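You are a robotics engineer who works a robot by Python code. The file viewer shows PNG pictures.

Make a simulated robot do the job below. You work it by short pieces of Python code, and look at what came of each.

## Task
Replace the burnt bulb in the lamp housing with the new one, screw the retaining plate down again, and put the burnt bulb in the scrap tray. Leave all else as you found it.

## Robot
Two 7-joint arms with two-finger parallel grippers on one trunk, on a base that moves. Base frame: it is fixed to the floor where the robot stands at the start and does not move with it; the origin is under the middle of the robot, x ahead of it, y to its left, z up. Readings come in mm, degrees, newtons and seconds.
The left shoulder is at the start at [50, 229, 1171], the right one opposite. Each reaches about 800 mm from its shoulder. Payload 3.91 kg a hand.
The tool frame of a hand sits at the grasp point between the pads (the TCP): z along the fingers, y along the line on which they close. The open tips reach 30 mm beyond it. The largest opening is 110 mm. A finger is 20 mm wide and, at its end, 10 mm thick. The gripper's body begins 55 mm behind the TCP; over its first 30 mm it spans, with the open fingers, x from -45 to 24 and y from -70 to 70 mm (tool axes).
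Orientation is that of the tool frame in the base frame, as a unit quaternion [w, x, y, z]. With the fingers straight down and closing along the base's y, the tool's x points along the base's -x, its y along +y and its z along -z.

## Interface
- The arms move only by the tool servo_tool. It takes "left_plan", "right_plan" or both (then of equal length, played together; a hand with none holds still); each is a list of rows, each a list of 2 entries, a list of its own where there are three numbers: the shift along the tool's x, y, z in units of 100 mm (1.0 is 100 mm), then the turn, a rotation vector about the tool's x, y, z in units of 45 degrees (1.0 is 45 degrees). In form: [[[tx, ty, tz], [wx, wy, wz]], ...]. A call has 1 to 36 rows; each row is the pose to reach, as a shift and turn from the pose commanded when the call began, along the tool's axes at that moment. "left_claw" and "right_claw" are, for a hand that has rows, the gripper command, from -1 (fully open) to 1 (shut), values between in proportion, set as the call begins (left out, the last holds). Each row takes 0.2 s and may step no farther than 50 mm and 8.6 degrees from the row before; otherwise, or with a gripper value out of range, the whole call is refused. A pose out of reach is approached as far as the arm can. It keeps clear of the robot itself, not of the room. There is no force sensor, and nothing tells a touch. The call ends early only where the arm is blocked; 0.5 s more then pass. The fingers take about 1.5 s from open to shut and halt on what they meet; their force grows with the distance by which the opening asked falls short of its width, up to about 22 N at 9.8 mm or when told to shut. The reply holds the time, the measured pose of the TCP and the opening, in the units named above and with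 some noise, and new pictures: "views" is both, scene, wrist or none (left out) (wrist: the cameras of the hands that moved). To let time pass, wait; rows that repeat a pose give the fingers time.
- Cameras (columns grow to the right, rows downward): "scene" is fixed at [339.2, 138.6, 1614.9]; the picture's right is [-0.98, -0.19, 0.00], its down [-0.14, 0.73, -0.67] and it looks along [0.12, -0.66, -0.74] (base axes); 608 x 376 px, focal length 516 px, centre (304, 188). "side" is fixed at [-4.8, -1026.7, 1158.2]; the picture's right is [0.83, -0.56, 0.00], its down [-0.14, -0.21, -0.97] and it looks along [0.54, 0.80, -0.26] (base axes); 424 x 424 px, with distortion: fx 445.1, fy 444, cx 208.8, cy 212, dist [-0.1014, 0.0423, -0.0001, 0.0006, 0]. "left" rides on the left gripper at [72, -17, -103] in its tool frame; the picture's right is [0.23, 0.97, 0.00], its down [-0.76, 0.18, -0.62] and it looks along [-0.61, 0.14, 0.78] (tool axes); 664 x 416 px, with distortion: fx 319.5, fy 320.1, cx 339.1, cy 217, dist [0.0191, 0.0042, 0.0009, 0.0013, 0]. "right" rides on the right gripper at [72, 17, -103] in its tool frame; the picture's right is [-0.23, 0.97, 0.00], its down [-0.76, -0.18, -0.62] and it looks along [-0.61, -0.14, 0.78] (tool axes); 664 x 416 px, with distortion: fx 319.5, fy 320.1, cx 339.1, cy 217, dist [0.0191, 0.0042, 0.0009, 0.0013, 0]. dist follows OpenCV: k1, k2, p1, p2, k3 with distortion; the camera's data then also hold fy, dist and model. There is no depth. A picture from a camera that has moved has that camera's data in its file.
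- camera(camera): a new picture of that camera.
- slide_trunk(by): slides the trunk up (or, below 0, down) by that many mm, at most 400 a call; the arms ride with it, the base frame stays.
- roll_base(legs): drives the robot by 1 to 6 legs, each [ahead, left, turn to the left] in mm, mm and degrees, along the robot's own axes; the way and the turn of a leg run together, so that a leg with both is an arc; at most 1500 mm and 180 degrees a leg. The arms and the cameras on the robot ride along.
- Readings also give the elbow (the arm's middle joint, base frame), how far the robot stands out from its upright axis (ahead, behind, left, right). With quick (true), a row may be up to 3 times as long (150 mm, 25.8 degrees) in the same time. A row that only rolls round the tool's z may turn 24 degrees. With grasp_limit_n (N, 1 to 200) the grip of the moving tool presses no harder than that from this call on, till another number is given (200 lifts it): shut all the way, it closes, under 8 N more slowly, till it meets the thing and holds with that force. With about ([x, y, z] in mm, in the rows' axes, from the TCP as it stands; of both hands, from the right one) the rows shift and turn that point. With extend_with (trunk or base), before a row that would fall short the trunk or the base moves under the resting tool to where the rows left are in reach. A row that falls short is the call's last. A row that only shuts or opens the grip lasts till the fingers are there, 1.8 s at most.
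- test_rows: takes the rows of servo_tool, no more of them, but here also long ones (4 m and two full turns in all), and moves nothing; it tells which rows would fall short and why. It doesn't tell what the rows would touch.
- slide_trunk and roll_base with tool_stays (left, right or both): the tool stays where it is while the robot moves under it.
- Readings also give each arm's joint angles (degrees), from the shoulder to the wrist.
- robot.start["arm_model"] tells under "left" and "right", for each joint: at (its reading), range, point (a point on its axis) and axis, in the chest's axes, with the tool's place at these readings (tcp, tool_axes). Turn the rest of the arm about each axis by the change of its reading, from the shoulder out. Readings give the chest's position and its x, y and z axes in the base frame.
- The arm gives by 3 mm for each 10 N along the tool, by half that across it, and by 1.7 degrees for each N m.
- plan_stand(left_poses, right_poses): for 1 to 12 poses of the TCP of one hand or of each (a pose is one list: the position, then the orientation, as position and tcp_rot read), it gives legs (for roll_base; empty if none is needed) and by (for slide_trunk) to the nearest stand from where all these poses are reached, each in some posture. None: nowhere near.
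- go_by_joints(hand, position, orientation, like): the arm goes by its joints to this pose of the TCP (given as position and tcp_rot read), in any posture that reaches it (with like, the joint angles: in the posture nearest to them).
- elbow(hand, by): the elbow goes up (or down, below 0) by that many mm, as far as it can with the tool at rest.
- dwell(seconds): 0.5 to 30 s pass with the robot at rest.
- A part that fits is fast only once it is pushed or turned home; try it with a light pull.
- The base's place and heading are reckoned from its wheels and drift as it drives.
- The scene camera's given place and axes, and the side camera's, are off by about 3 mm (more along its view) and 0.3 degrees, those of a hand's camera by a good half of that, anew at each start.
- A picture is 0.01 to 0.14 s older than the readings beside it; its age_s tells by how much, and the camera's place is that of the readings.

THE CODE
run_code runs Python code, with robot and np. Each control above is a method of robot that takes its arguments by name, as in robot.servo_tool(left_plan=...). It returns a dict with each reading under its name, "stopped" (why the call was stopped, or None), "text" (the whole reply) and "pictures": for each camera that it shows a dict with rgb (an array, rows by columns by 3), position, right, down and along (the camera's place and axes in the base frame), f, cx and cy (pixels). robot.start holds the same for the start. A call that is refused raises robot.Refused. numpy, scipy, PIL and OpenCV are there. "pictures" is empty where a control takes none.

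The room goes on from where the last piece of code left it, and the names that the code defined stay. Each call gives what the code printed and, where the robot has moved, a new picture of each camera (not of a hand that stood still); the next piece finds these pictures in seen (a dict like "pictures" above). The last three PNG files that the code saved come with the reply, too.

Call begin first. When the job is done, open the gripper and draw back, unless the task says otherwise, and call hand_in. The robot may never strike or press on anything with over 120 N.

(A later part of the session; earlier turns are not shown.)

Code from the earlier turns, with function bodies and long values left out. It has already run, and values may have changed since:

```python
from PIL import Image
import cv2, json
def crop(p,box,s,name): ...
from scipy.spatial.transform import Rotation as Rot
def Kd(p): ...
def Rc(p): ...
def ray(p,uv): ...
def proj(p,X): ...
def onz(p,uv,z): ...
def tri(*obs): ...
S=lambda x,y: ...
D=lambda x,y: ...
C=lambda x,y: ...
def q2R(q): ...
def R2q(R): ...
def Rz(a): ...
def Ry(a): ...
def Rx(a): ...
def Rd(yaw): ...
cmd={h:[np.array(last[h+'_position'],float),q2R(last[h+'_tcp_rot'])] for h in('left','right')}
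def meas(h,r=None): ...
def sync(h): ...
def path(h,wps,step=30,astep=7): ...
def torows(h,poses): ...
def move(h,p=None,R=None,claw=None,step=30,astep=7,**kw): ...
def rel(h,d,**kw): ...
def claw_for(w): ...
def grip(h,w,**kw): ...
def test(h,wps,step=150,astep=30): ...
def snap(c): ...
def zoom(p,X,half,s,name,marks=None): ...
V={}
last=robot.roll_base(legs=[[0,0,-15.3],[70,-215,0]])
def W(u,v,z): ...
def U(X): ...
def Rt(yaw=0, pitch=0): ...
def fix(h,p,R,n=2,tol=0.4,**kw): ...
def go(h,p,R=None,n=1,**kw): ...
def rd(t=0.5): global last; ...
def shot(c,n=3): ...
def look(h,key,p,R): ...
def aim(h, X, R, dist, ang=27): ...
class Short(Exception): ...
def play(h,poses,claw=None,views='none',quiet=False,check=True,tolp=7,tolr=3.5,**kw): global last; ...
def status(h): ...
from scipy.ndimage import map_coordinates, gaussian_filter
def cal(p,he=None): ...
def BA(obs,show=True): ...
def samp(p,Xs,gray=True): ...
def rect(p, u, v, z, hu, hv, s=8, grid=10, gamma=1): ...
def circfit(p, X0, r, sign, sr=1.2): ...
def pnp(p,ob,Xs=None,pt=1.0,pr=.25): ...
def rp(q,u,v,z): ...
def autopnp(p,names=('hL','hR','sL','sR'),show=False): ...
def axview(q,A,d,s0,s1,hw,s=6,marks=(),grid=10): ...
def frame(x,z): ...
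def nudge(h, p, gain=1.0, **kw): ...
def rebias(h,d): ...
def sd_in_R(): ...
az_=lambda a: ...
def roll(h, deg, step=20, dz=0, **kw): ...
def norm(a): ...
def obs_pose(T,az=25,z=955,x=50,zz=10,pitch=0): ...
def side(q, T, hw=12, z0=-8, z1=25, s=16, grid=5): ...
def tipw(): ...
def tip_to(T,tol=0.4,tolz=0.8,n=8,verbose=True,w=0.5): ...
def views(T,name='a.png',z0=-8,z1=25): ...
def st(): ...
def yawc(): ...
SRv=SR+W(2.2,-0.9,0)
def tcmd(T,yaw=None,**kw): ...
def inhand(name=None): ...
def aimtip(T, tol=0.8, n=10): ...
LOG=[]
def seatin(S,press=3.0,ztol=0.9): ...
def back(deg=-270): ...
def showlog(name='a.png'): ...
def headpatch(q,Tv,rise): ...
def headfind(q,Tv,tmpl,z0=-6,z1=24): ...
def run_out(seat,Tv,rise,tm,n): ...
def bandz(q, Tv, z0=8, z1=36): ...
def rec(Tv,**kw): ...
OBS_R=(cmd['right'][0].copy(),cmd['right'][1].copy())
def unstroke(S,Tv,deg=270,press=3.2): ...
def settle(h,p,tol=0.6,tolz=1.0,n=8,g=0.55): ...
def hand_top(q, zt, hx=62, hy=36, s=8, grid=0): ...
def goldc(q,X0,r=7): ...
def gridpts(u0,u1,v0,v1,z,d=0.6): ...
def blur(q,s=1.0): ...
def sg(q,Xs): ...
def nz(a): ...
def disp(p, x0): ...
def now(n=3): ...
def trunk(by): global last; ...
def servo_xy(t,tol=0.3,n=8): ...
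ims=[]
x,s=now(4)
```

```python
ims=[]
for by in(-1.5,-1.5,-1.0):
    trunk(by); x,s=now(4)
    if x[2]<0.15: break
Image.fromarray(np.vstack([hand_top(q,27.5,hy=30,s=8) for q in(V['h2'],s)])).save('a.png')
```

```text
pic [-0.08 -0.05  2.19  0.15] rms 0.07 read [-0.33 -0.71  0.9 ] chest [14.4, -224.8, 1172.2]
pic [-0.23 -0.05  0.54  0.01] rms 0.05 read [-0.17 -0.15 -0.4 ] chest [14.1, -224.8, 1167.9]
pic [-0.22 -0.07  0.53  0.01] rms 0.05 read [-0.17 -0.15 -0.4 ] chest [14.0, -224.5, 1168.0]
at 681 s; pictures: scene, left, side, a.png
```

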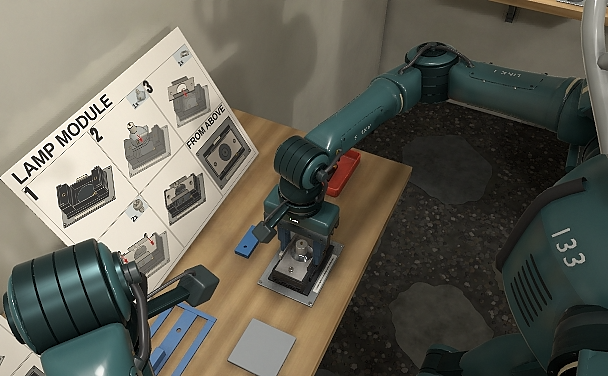

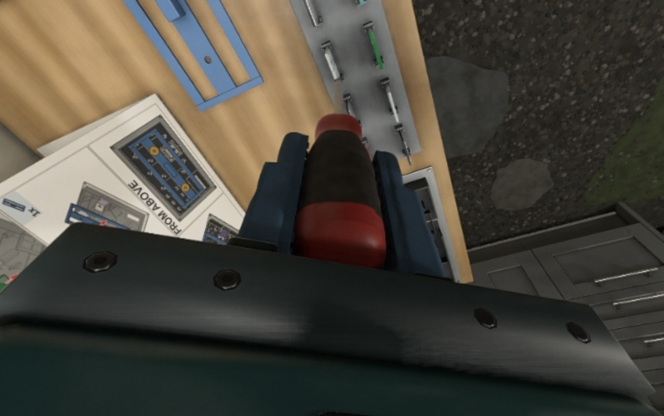

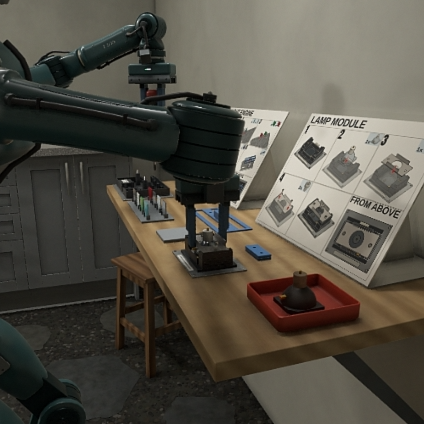

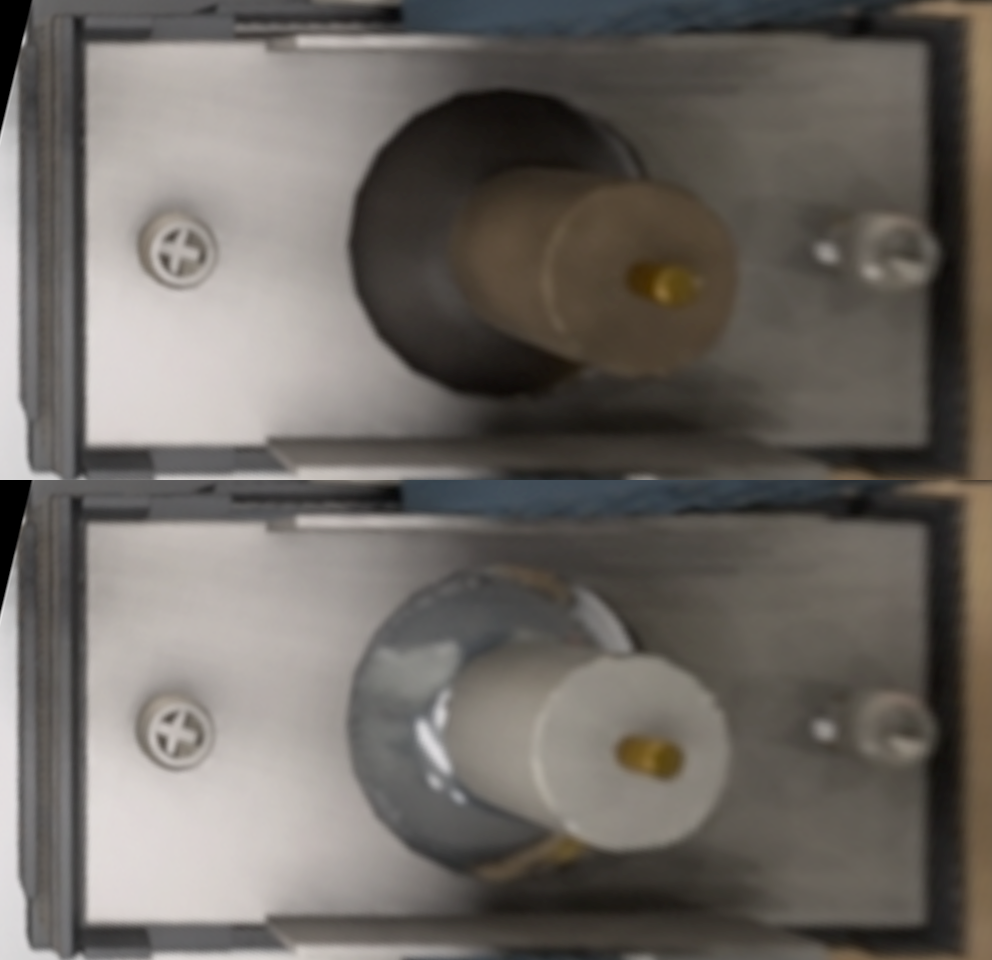

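```python
grip('right',53,quiet=True); rd(); grip('right',66); rd(); x,s=now(4); V['m2']=s
trunk(12); rel('right',[0,0,20],step=6,quiet=True); rd(); V['m3']=shot('right',4)
Image.fromarray(np.vstack([rect(cal(V[k]),520,-240,888,36,62,8,gamma=.8) for k in('h0','m3')])).save('a.png')
move('right',W(520,-240,1030),Rt(-90),quiet=True)
test('right',[(OBS_R[0]+[0,0,80],OBS_R[1]),OBS_R],step=40,astep=10)
```

```text
right uvz [ 520.62 -239.1   913.3 ] err [ 0.35 -1.81 -1.8 ] rerr [-0.25  0.05 -0.15] open 66.5 J [78.3, 19.1, -86.8, 92.8, -101.1, 90.0, -15.9] t 682.3
pic [ 0.01 -0.48 -0.9   0.  ] rms 0.05 read [ 0.03 -1.65 -1.7 ] chest [14.2, -224.8, 1167.9]
every row is in reach
at 687 s; pictures: scene, right, left, side, a.png
```

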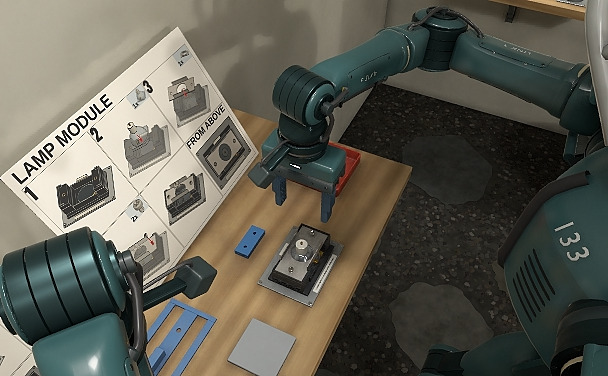

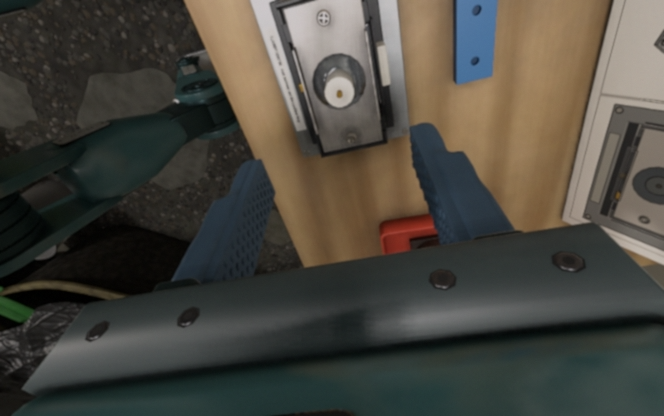

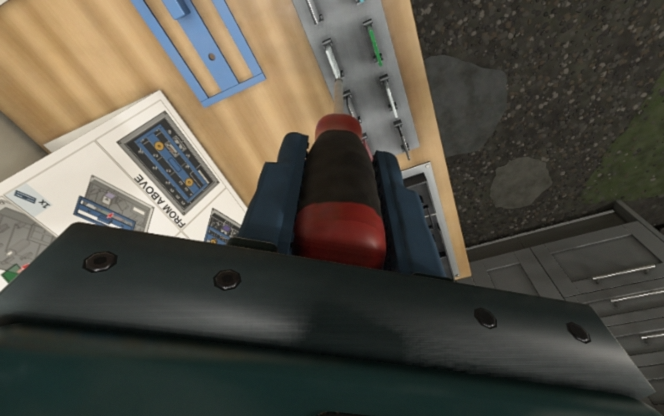

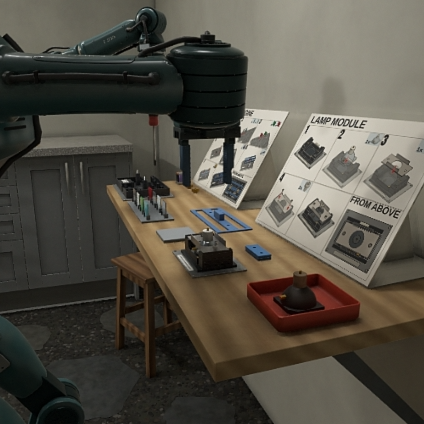

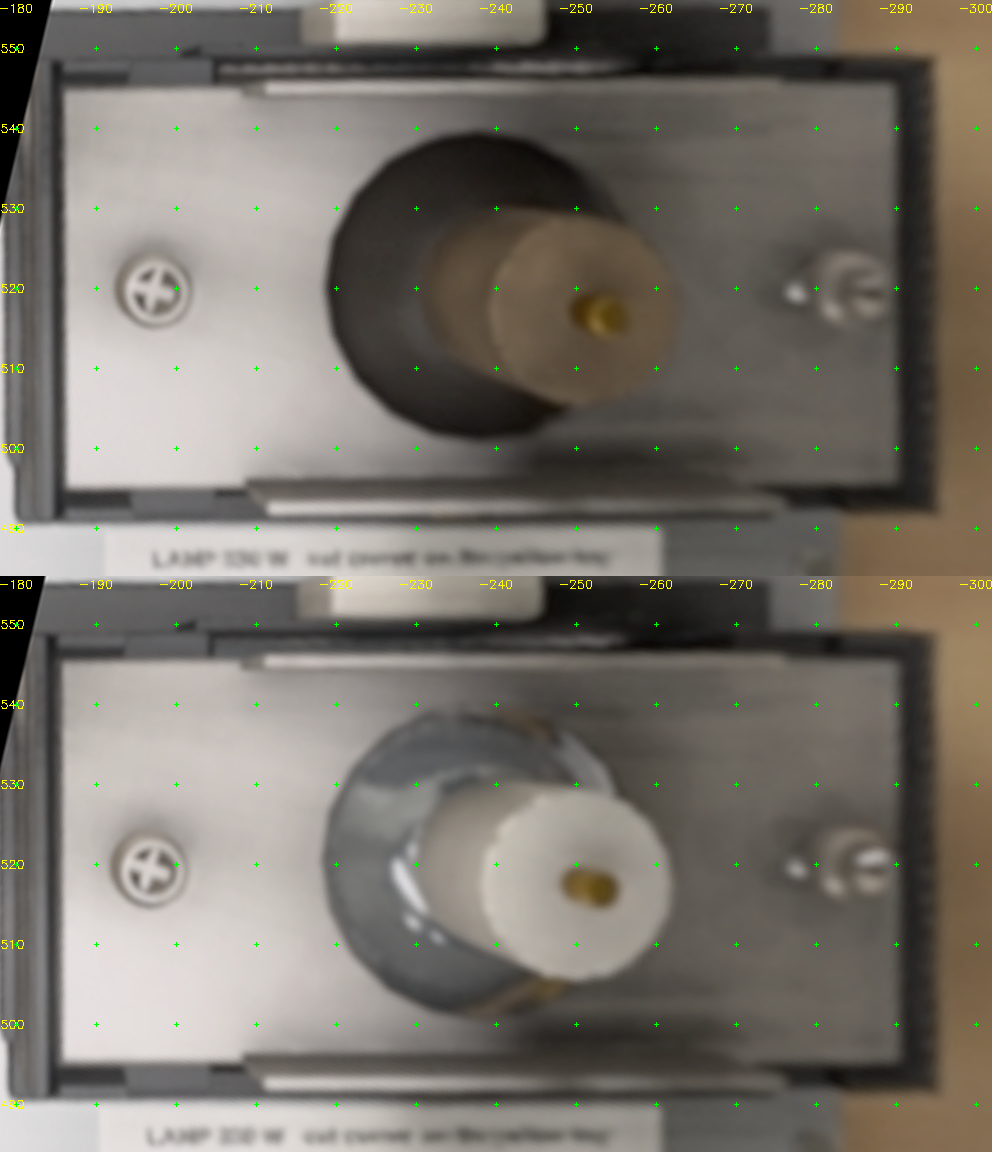

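```python
look('right','n0',W(512,-255,950),Rt(-90))
look('right','n1',W(512,-335,950),Rt(-90))
a=norm(rect(cal(V['n0']),519.7,-196.8,895.5,7,7,30,grid=0)); b=norm(rect(cal(V['n1']),520,-281.2,895.5,7,7,30,grid=0))
Image.fromarray(np.hstack([a,b])).save('a.png')
move('right',W(500,-290,1030),Rt(-90),quiet=True)
move('right',OBS_R[0]+[0,0,80],OBS_R[1],claw=0.85); print(U(last['right_elbow']))
move('right',OBS_R[0],OBS_R[1],step=15); rd(1); print(U(last['right_elbow']))
V['n2']=shot('right',5)
Image.fromarray(np.hstack([side(cal(V[k]),SRv) for k in('f1','n2')])).save('b.png')
```

```text
n0 [ 510.92 -255.05  948.6 ] [-1.08 -0.05 -1.4 ] [80.1, 22.7, -85.0, 97.7, -99.0, 92.5, -14.9] chest [15.0, -224.1, 1176.0]
n1 [ 511.75 -334.65  947.1 ] [-0.25  0.35 -2.9 ] [79.4, 36.3, -84.2, 104.8, -98.4, 91.8, -21.4] chest [15.0, -224.1, 1176.0]
right uvz [ 480.79 -275.14 1030.  ] err [-1.16 -1.63  0.  ] rerr [ 0.03 -0.06 -0.13] open 8.5 J [14.1, 46.0, -35.8, 135.7, -149.7, 29.0, 107.5] t 696.6
[ 197.62 -657.15  969.2 ]
right uvz [ 482.54 -273.94  948.3 ] err [ 0.59 -0.44 -1.7 ] rerr [ 0.17 -0.17 -0.05] open 8.5 J [3.9, 41.8, -36.3, 125.7, -144.6, 17.0, 90.1] t 698.2
[ 159.17 -638.46  942.5 ]
at 699 s; pictures: scene, right, side, a.png, b.png
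```

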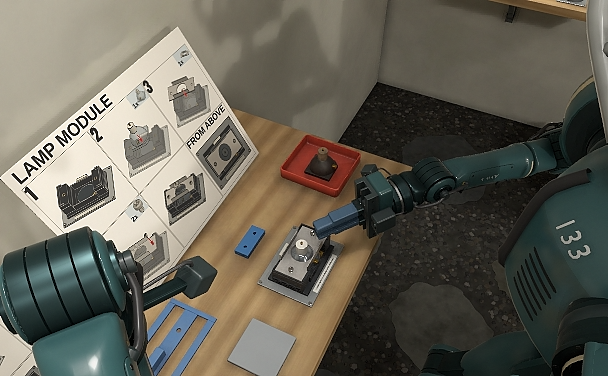

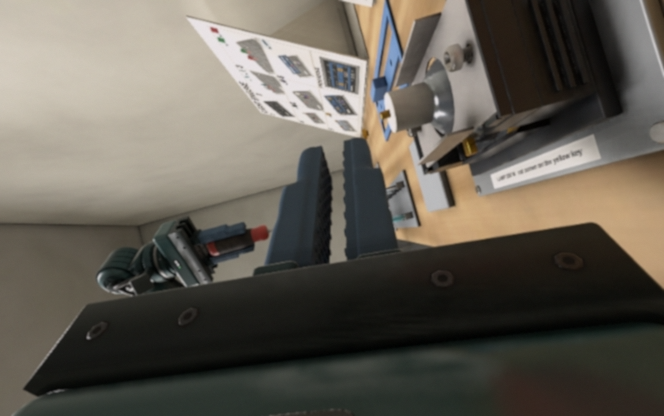

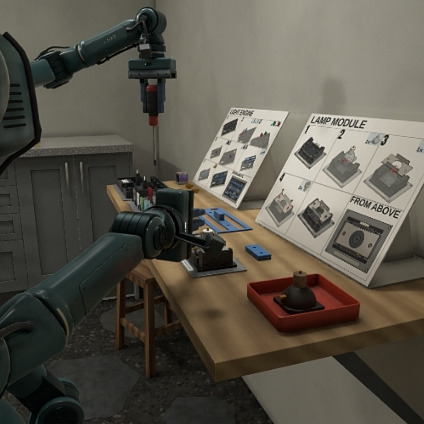

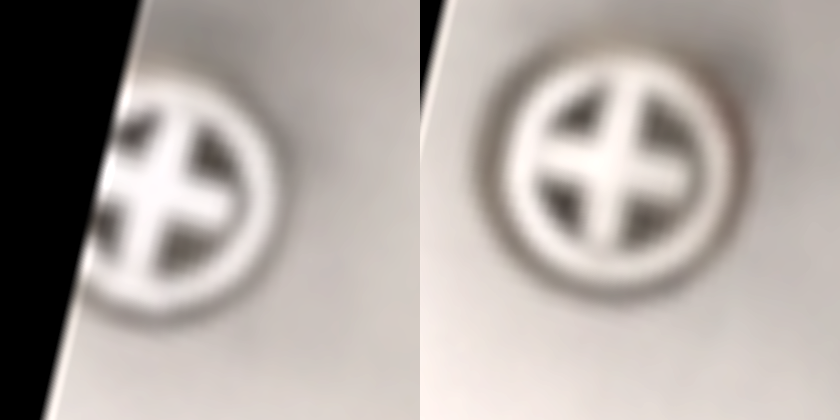

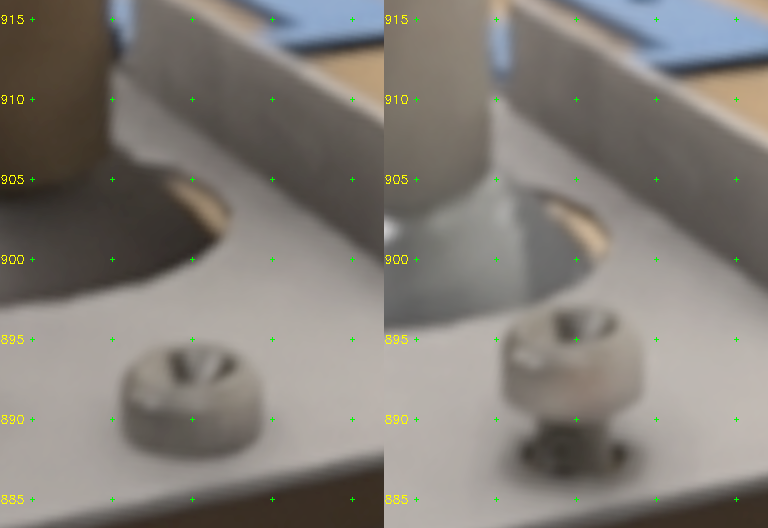

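```python
print(st(),U(cmd['left'][0]))
move('left',W(520,-100,1150),None,quiet=True)
roll('left',246-55,step=20,quiet=True)
seat=W(520.4,-281.0,894.4)
tcmd(seat+[0,0,50],246); tcmd(seat+[0,0,8],step=10); rd(); print(st())
_=views(SRv+[0,0,0],z1=30)
```

```text
tip [500.84 130.67 983.8 ] cmd-meas [-0.84 -0.67  3.1 ] yaw 55.0 (cmd 55.0) open 29.0 J7 -87.8 [ 500.   130.  1149.6]
tip [ 519.69 -279.95  899.1 ] cmd-meas [ 1.01 -0.15  4.1 ] yaw -114.1 (cmd -114.0) open 29.0 J7 136.2
at 708 s; pictures: scene, left, side, a.png
```

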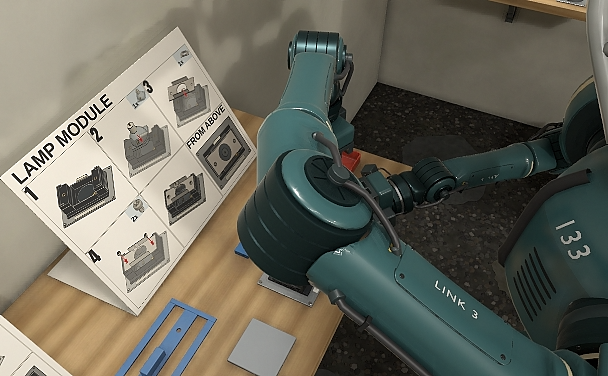

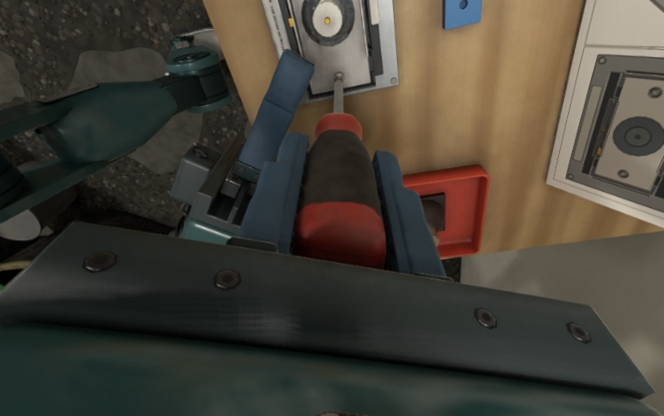

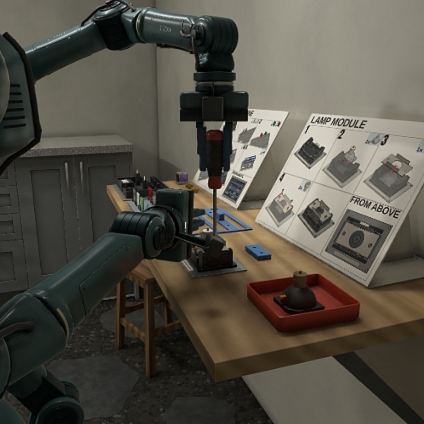

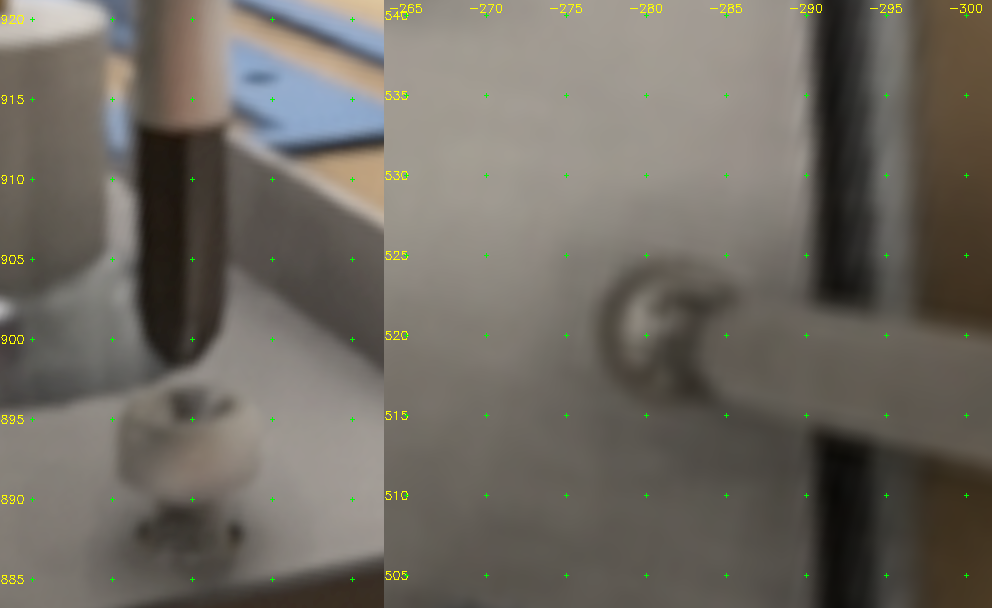

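```python
rebias('left',[0,0,-2.7])
for k in range(3):
    rel('left',[0,0,-2.7],quiet=True,check=False); rd(); rec(SRv)
for k in range(3):
    roll('left',-90,step=10,dz=-0.2,quiet=True); rd(); rec(SRv)
showlog()
```

```text
band 910.35 tip [ 519.69 -281.5   896.4 ] cmd-meas [1.01 1.4  1.4 ] yaw -114.1 (cmd -114.0) open 29.0 J7 136.4
band 907.79 tip [ 519.18 -282.18  893.71] cmd-meas [1.52 2.08 1.39] yaw -114.1 (cmd -114.0) open 29.0 J7 136.6
band 907.74 tip [ 519.04 -282.22  893.7 ] cmd-meas [ 1.66  2.12 -1.3 ] yaw -114.1 (cmd -114.0) open 29.0 J7 136.5
band 907.60 tip [ 520.37 -283.52  894.41] cmd-meas [ 0.33  3.42 -2.21] yaw 155.8 (cmd 156.0) open 29.0 J7 49.0
band 907.42 tip [ 520.55 -281.51  893.81] cmd-meas [ 0.15  1.41 -1.81] yaw 65.8 (cmd 66.0) open 29.0 J7 -39.1
band 907.23 tip [ 520.12 -281.01  893.61] cmd-meas [ 0.58  0.91 -1.81] yaw -24.2 (cmd -24.0) open 29.0 J7 -128.5
at 719 s; pictures: scene, left, side, a.png
```

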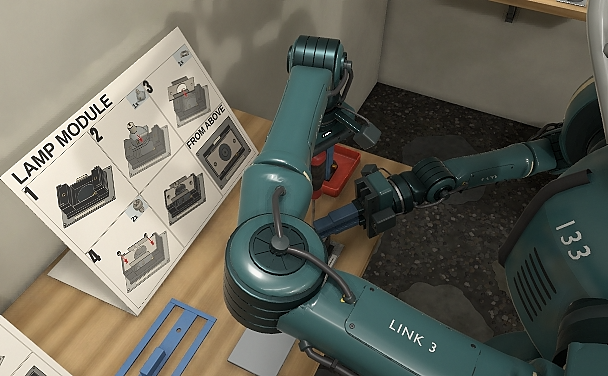

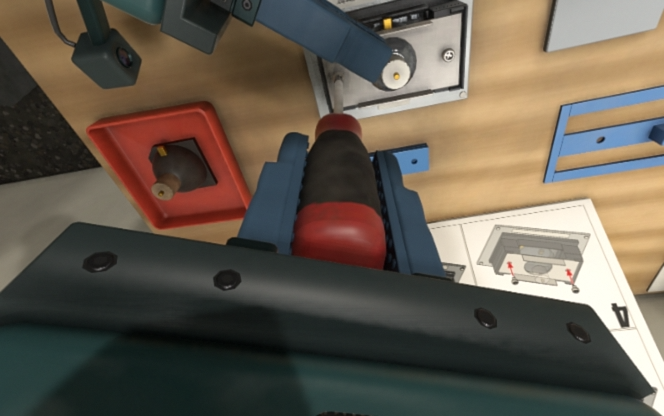

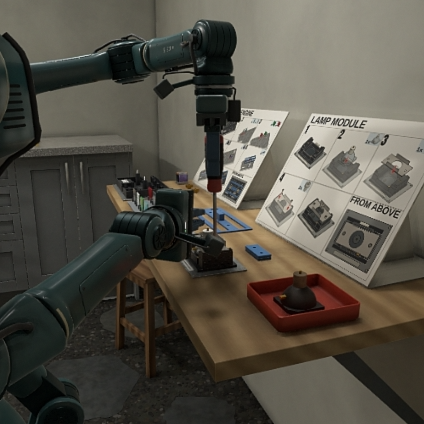

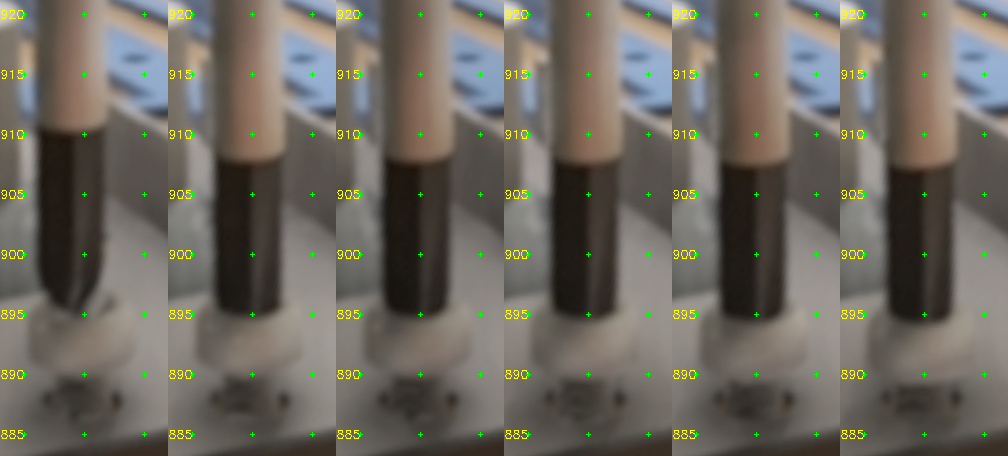

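```python
def band(Tv,n=2): return bandz(cal(shot('right',n)),Tv,z0=6,z1=34)
def reseat(S,Tv,b,press=3.0):
    for k in range(4):
        tcmd(S+[0,0,5.5],step=4); 
        if k: aimtip(S+[0,0,5.5])
        tcmd(S-[0,0,press],step=2.2,check=False); rd()
        b0=band(Tv)
        if abs(b0-b)<0.3: return b0
        print('not seated: band %.2f expected %.2f'%(b0,b),st()); rec(Tv)
        if b0<b-0.3: tcmd(S+[0,0,9],step=4); raise Short('too deep')
        tcmd(S+[0,0,8],step=4)
    raise Short('no seat')
def instroke(S,Tv,b,deg=270,press=3.0):
    tcmd(S+[0,0,8.5],step=4); roll('left',270,step=22.5,quiet=True)
    b0=reseat(S,Tv,b,press)
    roll('left',-deg,step=12,dz=-0.8*deg/360,quiet=True); rd()
    q=cal(shot('right',3)); b1=bandz(q,Tv,z0=6,z1=34); LOG.append(side(q,Tv,hw=7,s=12,z1=30))
    print('band %.2f -> %.2f'%(b0,b1),st())
    return S+[0,0,b1-b],b1
seat=W(520.5,-281.2,893.7); b=907.23
for i in range(5):
    bo=b; seat,b=instroke(seat,SRv,b)
    if bo-b<0.4: break
showlog()
```

```text
band 907.14 -> 906.47 tip [ 521.74 -282.31  893.  ] cmd-meas [-0.94  2.01 -2.1 ] yaw -24.3 (cmd -24.0) open 29.0 J7 -128.8
band 906.57 -> 905.98 tip [ 520.9  -281.59  892.6 ] cmd-meas [-0.1   1.29 -2.46] yaw -24.3 (cmd -24.0) open 29.0 J7 -128.8
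band 905.94 -> 905.28 tip [ 520.67 -281.46  891.  ] cmd-meas [ 0.13  1.16 -1.35] yaw -24.3 (cmd -24.0) open 29.0 J7 -129.0
band 905.43 -> 904.77 tip [ 520.85 -280.68  891.51] cmd-meas [-0.05  0.38 -2.55] yaw -24.0 (cmd -24.0) open 29.0 J7 -129.1
band 904.70 -> 904.14 tip [ 520.95 -281.71  890.  ] cmd-meas [-0.15  1.41 -1.56] yaw -24.0 (cmd -24.0) open 29.0 J7 -128.7
at 781 s; pictures: scene, side, a.png
```

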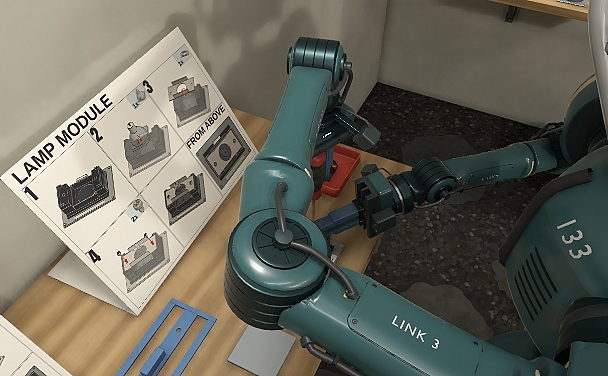

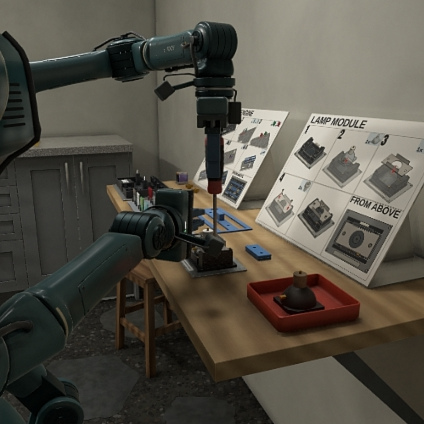

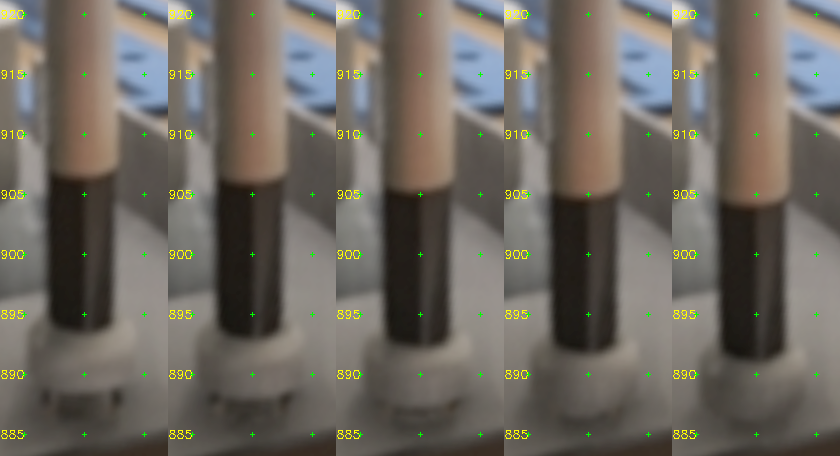

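```python
tcmd(seat+[0,0,8.5],step=4); roll('left',270,step=22.5,quiet=True)
print(reseat(seat,SRv,b,5.0))
HL=[]
def rec2(Tv):
    q=cal(shot('right',3)); print('band %.2f'%bandz(q,Tv,z0=6,z1=34),st()); LOG.append(side(q,Tv,hw=6,s=12,z1=22,z0=-8))
    HL.append(shot('left',2)['rgb'][60:280,280:400])
rec2(SRv)
for a in(90,45,22.5,22.5,22.5,22.5):
    roll('left',-a,step=6,dz=-0.8*a/360,quiet=True); rd(); rec2(SRv)
showlog(); Image.fromarray(np.hstack(HL)).resize((120*len(HL)*3//2,330),Image.BICUBIC).save('b.png'); HL.clear()
```

```text
904.1314341982596
band 904.13 tip [ 521.36 -280.84  890.31] cmd-meas [-0.56  0.54 -3.9 ] yaw -113.9 (cmd -114.0) open 29.0 J7 133.9
band 904.55 tip [ 521.14 -281.36  890.11] cmd-meas [-0.34  1.06 -3.9 ] yaw 155.7 (cmd 156.0) open 29.0 J7 48.1
band 904.53 tip [ 521.13 -281.06  890.01] cmd-meas [-0.33  0.76 -3.9 ] yaw 110.8 (cmd 111.0) open 29.0 J7 4.2
band 904.46 tip [ 520.58 -280.9   890.61] cmd-meas [ 0.22  0.6  -4.55] yaw 88.3 (cmd 88.5) open 29.0 J7 -18.3
band 904.40 tip [ 520.39 -282.13  890.31] cmd-meas [ 0.41  1.83 -4.29] yaw 65.7 (cmd 66.0) open 29.0 J7 -40.2
band 904.47 tip [ 520.91 -282.07  889.41] cmd-meas [-0.11  1.77 -3.45] yaw 43.4 (cmd 43.5) open 29.0 J7 -62.4
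band 904.43 tip [ 520.88 -281.46  889.4 ] cmd-meas [-0.08  1.16 -3.49] yaw 20.7 (cmd 21.0) open 29.0 J7 -84.6
at 801 s; pictures: scene, left, side, a.png, b.png
```

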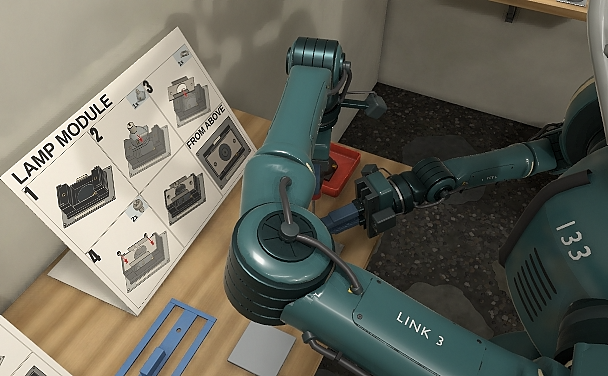

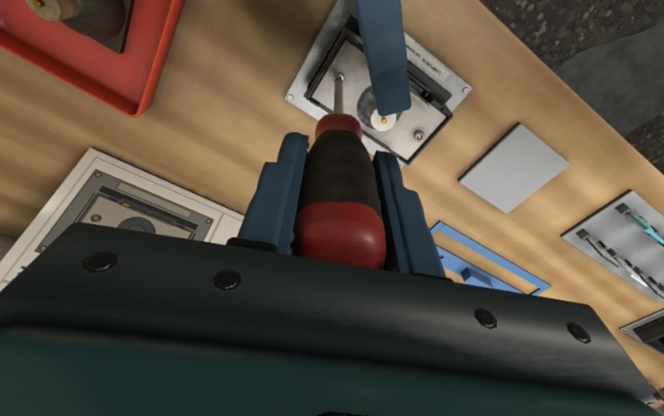

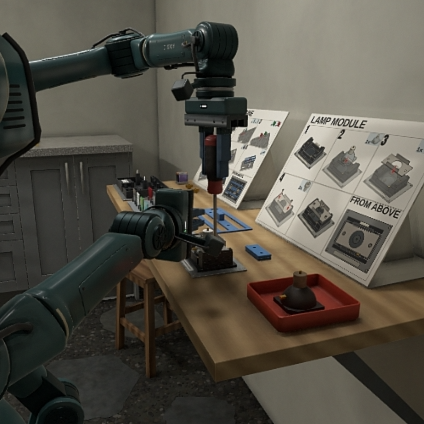

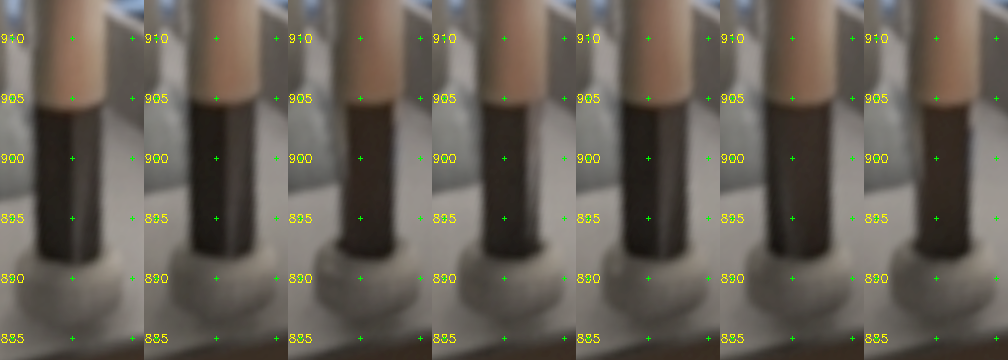

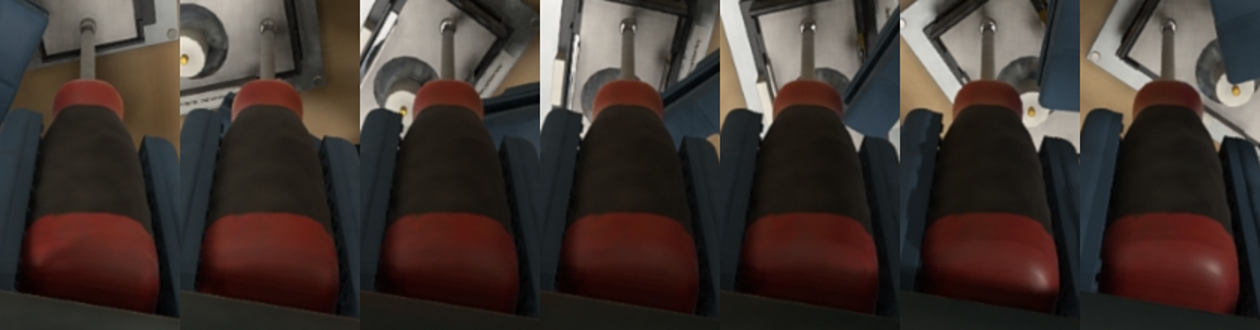

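```python
def regq(q,refq,Tv,box=(-30,30,-22,-5)):
    # shift q so that the static housing matches refq in the upright view
    def g(qq): 
        a=side(qq,Tv,hw=30,z0=-25,z1=25,s=6,grid=0).astype(np.float32).mean(2); a=np.log(a+8); return (gaussian_filter(a,1.5)-gaussian_filter(a,10)).astype(np.float32)
    A,B=g(refq),g(q); m=np.full(A.shape,255,np.uint8); m[:200,140:220]=0
    Wm=np.eye(2,3,dtype=np.float32)
    sh,_=cv2.phaseCorrelate(A*(m>0),B*(m>0)); 
    if np.hypot(*sh)<20: Wm[:,2]=sh
    cc,Wm=cv2.findTransformECC(A,B,Wm,cv2.MOTION_TRANSLATION,(3,60,1e-4),m,1)
    dx,dy=Wm[:,2]/6; n=np.cross(Tv-q['position'],[0,0,1.]); n/=np.linalg.norm(n)
    q2=dict(q); q2['position']=q['position']-(n*dx+np.array([0,0,-dy])); return q2,(dx,-dy,cc)
REF=cal(V['n2'])
def rec2(Tv):
    q,s=regq(cal(shot('right',4)),REF,Tv); print('band %.2f'%bandz(q,Tv,z0=6,z1=34),np.round(s,2),st()); LOG.append(side(q,Tv,hw=6,s=12,z1=22,z0=-8))
rec2(SRv)
for a in(15,15,15,15,15):
    roll('left',-a,step=5,dz=-0.8*a/360,quiet=True); rd(); rec2(SRv)
showlog()
```

```text
band 903.55 [0.31 0.86 0.97] tip [ 520.88 -281.46  889.4 ] cmd-meas [-0.08  1.16 -3.49] yaw 20.7 (cmd 21.0) open 29.0 J7 -84.6
band 903.57 [0.24 0.82 0.96] tip [ 520.24 -281.05  890.11] cmd-meas [ 0.56  0.75 -4.23] yaw 5.9 (cmd 6.0) open 29.0 J7 -99.2
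band 903.53 [0.25 0.74 0.96] tip [ 519.87 -281.05  889.6 ] cmd-meas [ 0.93  0.75 -3.76] yaw -9.1 (cmd -9.0) open 29.0 J7 -113.9
band 903.50 [0.3  0.84 0.96] tip [ 520.37 -280.72  889.6 ] cmd-meas [ 0.43  0.42 -3.79] yaw -24.2 (cmd -24.0) open 29.0 J7 -128.9
band 903.52 [0.24 0.82 0.96] tip [ 520.14 -281.01  889.61] cmd-meas [ 0.66  0.71 -3.83] yaw -39.2 (cmd -39.0) open 29.0 J7 -143.8
band 903.53 [0.3  0.85 0.97] tip [ 520.11 -280.98  890.21] cmd-meas [ 0.69  0.68 -4.46] yaw -54.1 (cmd -54.0) open 29.0 J7 -158.7
at 808 s; pictures: scene, left, side, a.png
```

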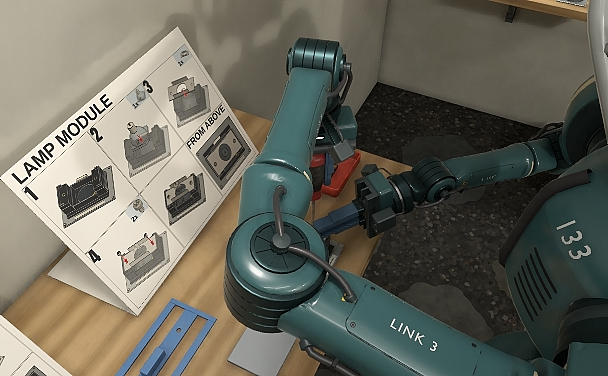

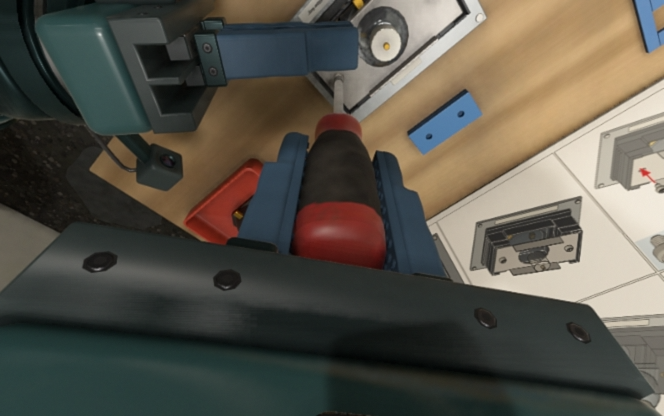

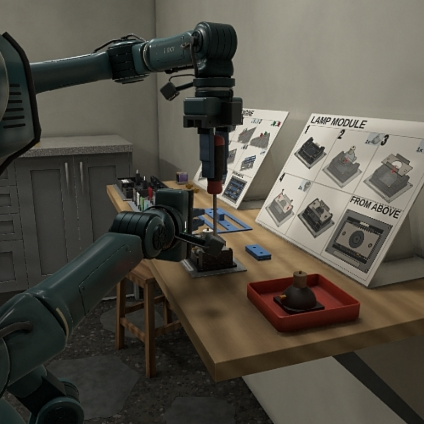

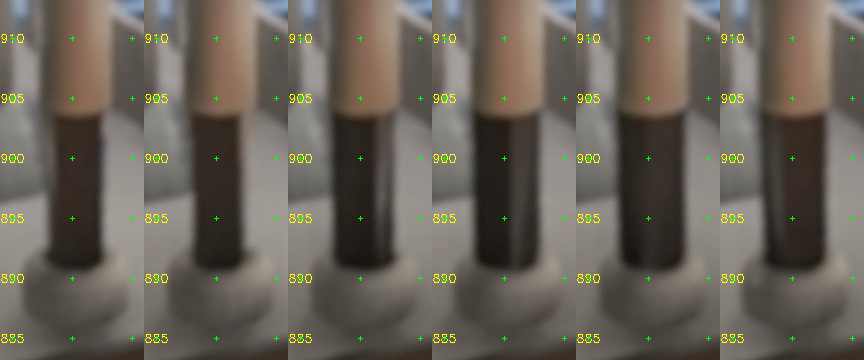

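```python
seat=W(520.5,-281.2,890.0)
tcmd(seat+[0,0,12],step=4); rd()
q,s=regq(cal(shot('right',6)),REF,SRv); V['p0']=q
q0,s0=regq(cal(V['f1']),REF,SRv); print(s,s0)
tcmd(seat+W(12,-12,12),step=8); rd()
q1,s=regq(cal(shot('right',6)),REF,SRv); V['p1']=q1
l=cal(shot('left',8))
Image.fromarray(np.hstack([side(x,SRv,hw=8,z0=-8,z1=8,s=26) for x in(q0,q1)]+[norm(rect(l,520,-281.5,891.5,8,8,26,grid=0))])).save('a.png')
```

```text
(np.float32(-0.10565126), np.float32(0.2763295), 0.988414884857352) (np.float32(0.8600798), np.float32(1.3635364), 0.9440919738794924)
at 812 s; pictures: scene, left, side, a.png
```

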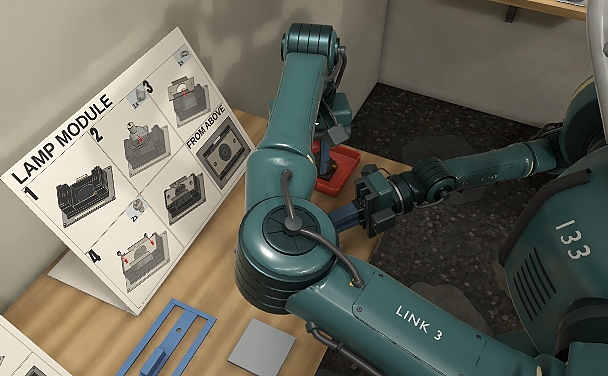

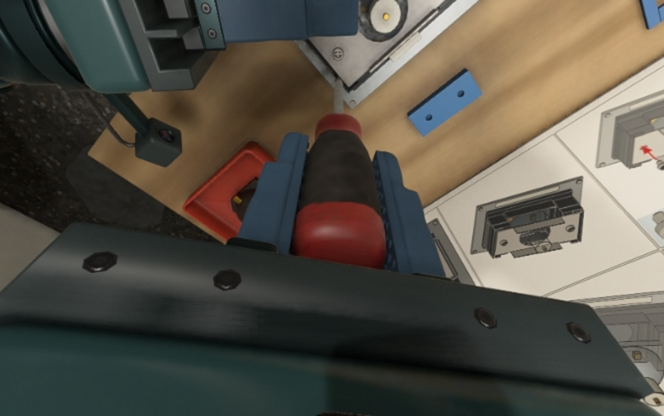

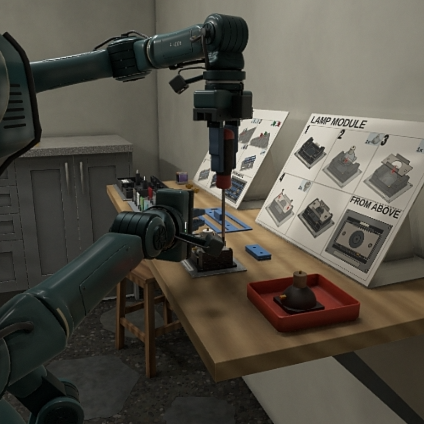

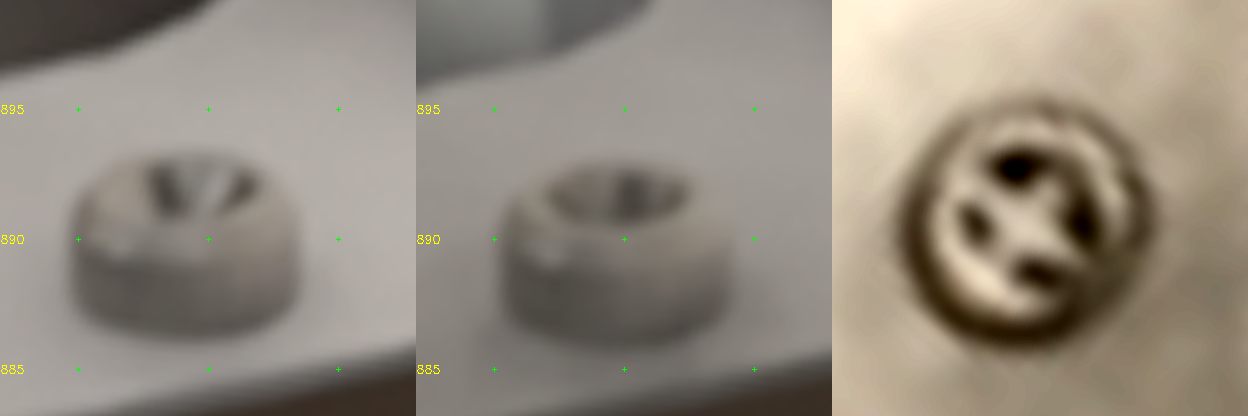

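```python
def band(Tv,n=3): return bandz(regq(cal(shot('right',n)),REF,Tv)[0],Tv,z0=6,z1=34)
tcmd(seat+[0,0,10],step=6); roll('left',270,step=22.5,quiet=True)
b=903.53; print(reseat(seat,SRv,b,5.0))
rec2(SRv)
for a in(15,15,15,15,15,15):
    roll('left',-a,step=5,dz=-0.8*a/360,quiet=True); rd(); rec2(SRv)
showlog()
```

```text
not seated: band 904.02 expected 903.53 tip [ 520.06 -282.09  890.21] cmd-meas [ 0.74  1.79 -4.41] yaw -144.2 (cmd -144.0) open 29.0 J7 105.0
band 904.13 tip [ 520.06 -282.09  890.21] cmd-meas [ 0.74  1.79 -4.41] yaw -144.2 (cmd -144.0) open 29.0 J7 105.0
903.5437754679896
band 903.54 [0.17 0.19 0.97] tip [ 520.46 -280.91  889.9 ] cmd-meas [ 0.34  0.61 -4.1 ] yaw -143.9 (cmd -144.0) open 29.0 J7 105.1
band 903.50 [0.28 0.21 0.98] tip [ 519.58 -281.27  889.31] cmd-meas [ 1.22  0.97 -3.55] yaw -158.8 (cmd -159.0) open 29.0 J7 91.0
band 903.50 [0.36 0.19 0.98] tip [ 519.57 -281.36  889.31] cmd-meas [ 1.23  1.06 -3.58] yaw -173.8 (cmd -174.0) open 29.0 J7 76.8
band 903.49 [0.28 0.2  0.97] tip [ 519.31 -281.25  889.31] cmd-meas [ 1.49  0.95 -3.61] yaw 171.2 (cmd 171.0) open 29.0 J7 62.6
band 903.49 [0.21 0.25 0.97] tip [ 520.42 -282.19  889.72] cmd-meas [ 0.38  1.89 -4.06] yaw 156.4 (cmd 156.0) open 29.0 J7 48.2
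band 903.49 [0.21 0.25 0.97] tip [ 520.2  -282.15  889.72] cmd-meas [ 0.6   1.85 -4.09] yaw 141.5 (cmd 141.0) open 29.0 J7 33.7
band 903.48 [0.21 0.21 0.97] tip [ 520.16 -282.15  889.61] cmd-meas [ 0.64  1.85 -4.01] yaw 126.8 (cmd 126.0) open 29.0 J7 19.4
Traceback (most recent call last):
  File "code77", line 8, in <module>
    showlog()
    ~~~~~~~^^
  File "code35", line 36, in showlog
    Image.fromarray(np.hstack(LOG)).save(name); LOG.clear()
                    ~~~~~~~~~^^^^^
ValueError: all the input array dimensions except for the concatenation axis must match exactly, but along dimension 0, the array at index 0 has size 456 and the array at index 1 has size 360
at 833 s; pictures: scene, left, side
```

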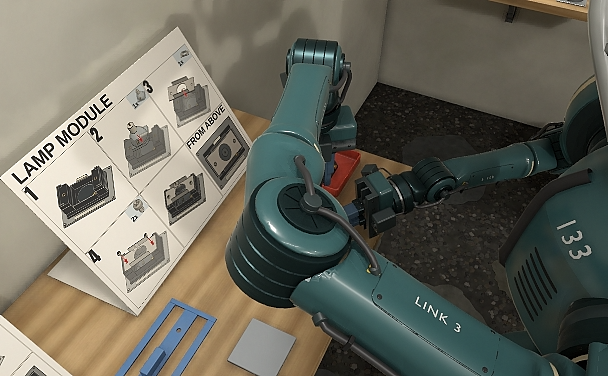

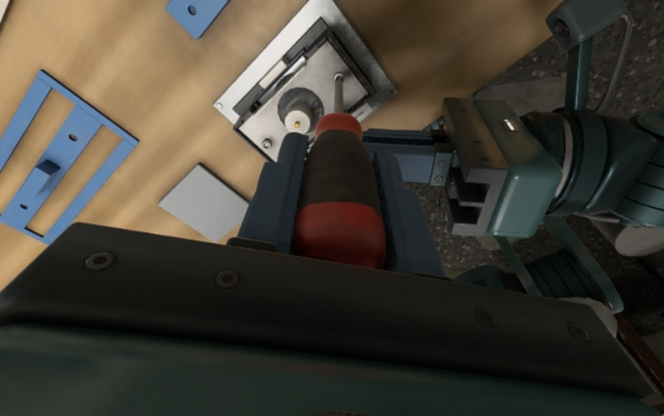

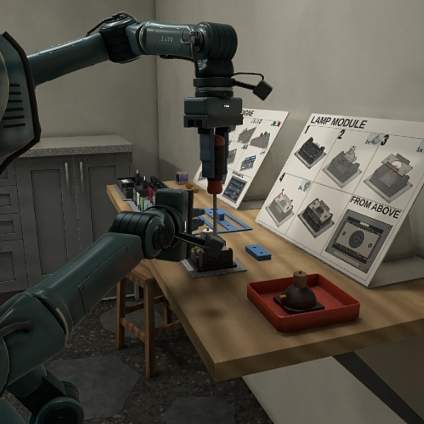

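```python
def showlog(name='a.png'):
    h=min(a.shape[0] for a in LOG); Image.fromarray(np.hstack([a[-h:] for a in LOG])).save(name); LOG.clear()
showlog()
s=shot('left',4)
a=np.hstack([V['f3']['rgb'][60:280,260:420],s['rgb'][60:280,260:420]])
Image.fromarray(a).resize((320*3,220*3),Image.BICUBIC).save('b.png')
print(last['left_tcp_rot'],U(np.degrees(Rot.from_matrix(meas('left')[1]@cmd['left'][1].T).as_rotvec())))
```

```text
[0.006, 0.828, -0.561, 0.003] [-0.76 -0.09  0.76]
at 833 s; pictures: a.png, b.png
```

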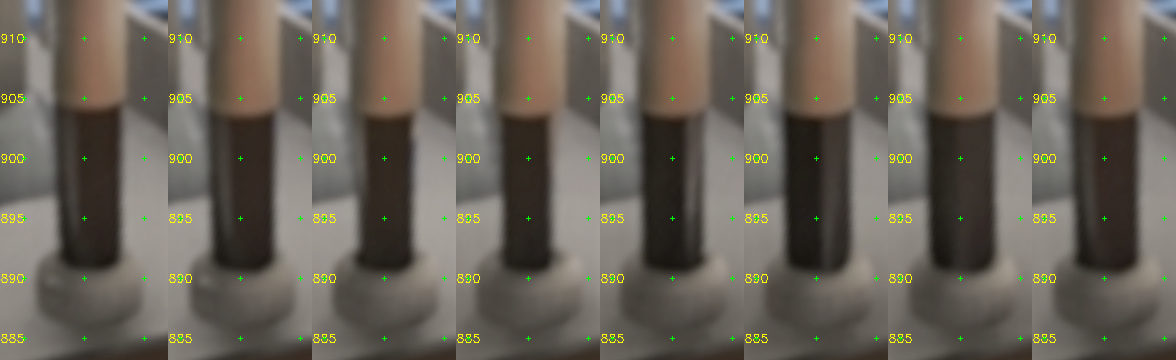

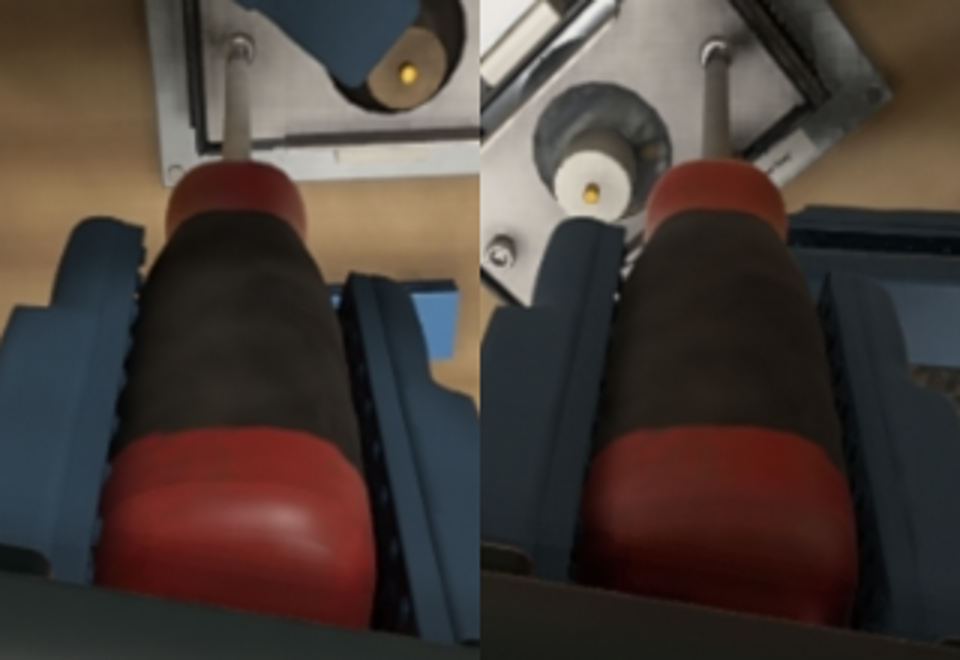

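```python
def lag(): return U(np.degrees(Rot.from_matrix(meas('left')[1]@cmd['left'][1].T).as_rotvec()))[2]
def rec3(Tv):
    q,s=regq(cal(shot('right',5)),REF,Tv); bb=bandz(q,Tv,z0=6,z1=34); print('band %.2f lag %.2f'%(bb,lag()),st()); LOG.append(side(q,Tv,hw=5,s=16,z1=17,z0=-6,grid=0)); return bb
rec3(SRv)
for k in range(3):
    roll('left',-10,step=4,quiet=True); rd(); bb=rec3(SRv)
    if bb>903.75 or lag()>1.4 or lag()<0.4: break
showlog()
```

```text
band 903.49 lag 0.76 tip [ 520.16 -282.15  889.61] cmd-meas [ 0.64  1.85 -4.01] yaw 126.8 (cmd 126.0) open 29.0 J7 19.4
band 903.47 lag 0.77 tip [ 519.55 -281.91  889.71] cmd-meas [ 1.25  1.61 -4.11] yaw 116.8 (cmd 116.0) open 29.0 J7 9.7
band 903.48 lag 0.30 tip [ 519.97 -281.53  889.71] cmd-meas [ 0.83  1.23 -4.11] yaw 106.3 (cmd 106.0) open 29.0 J7 -0.4
at 836 s; pictures: scene, left, side, a.png
```

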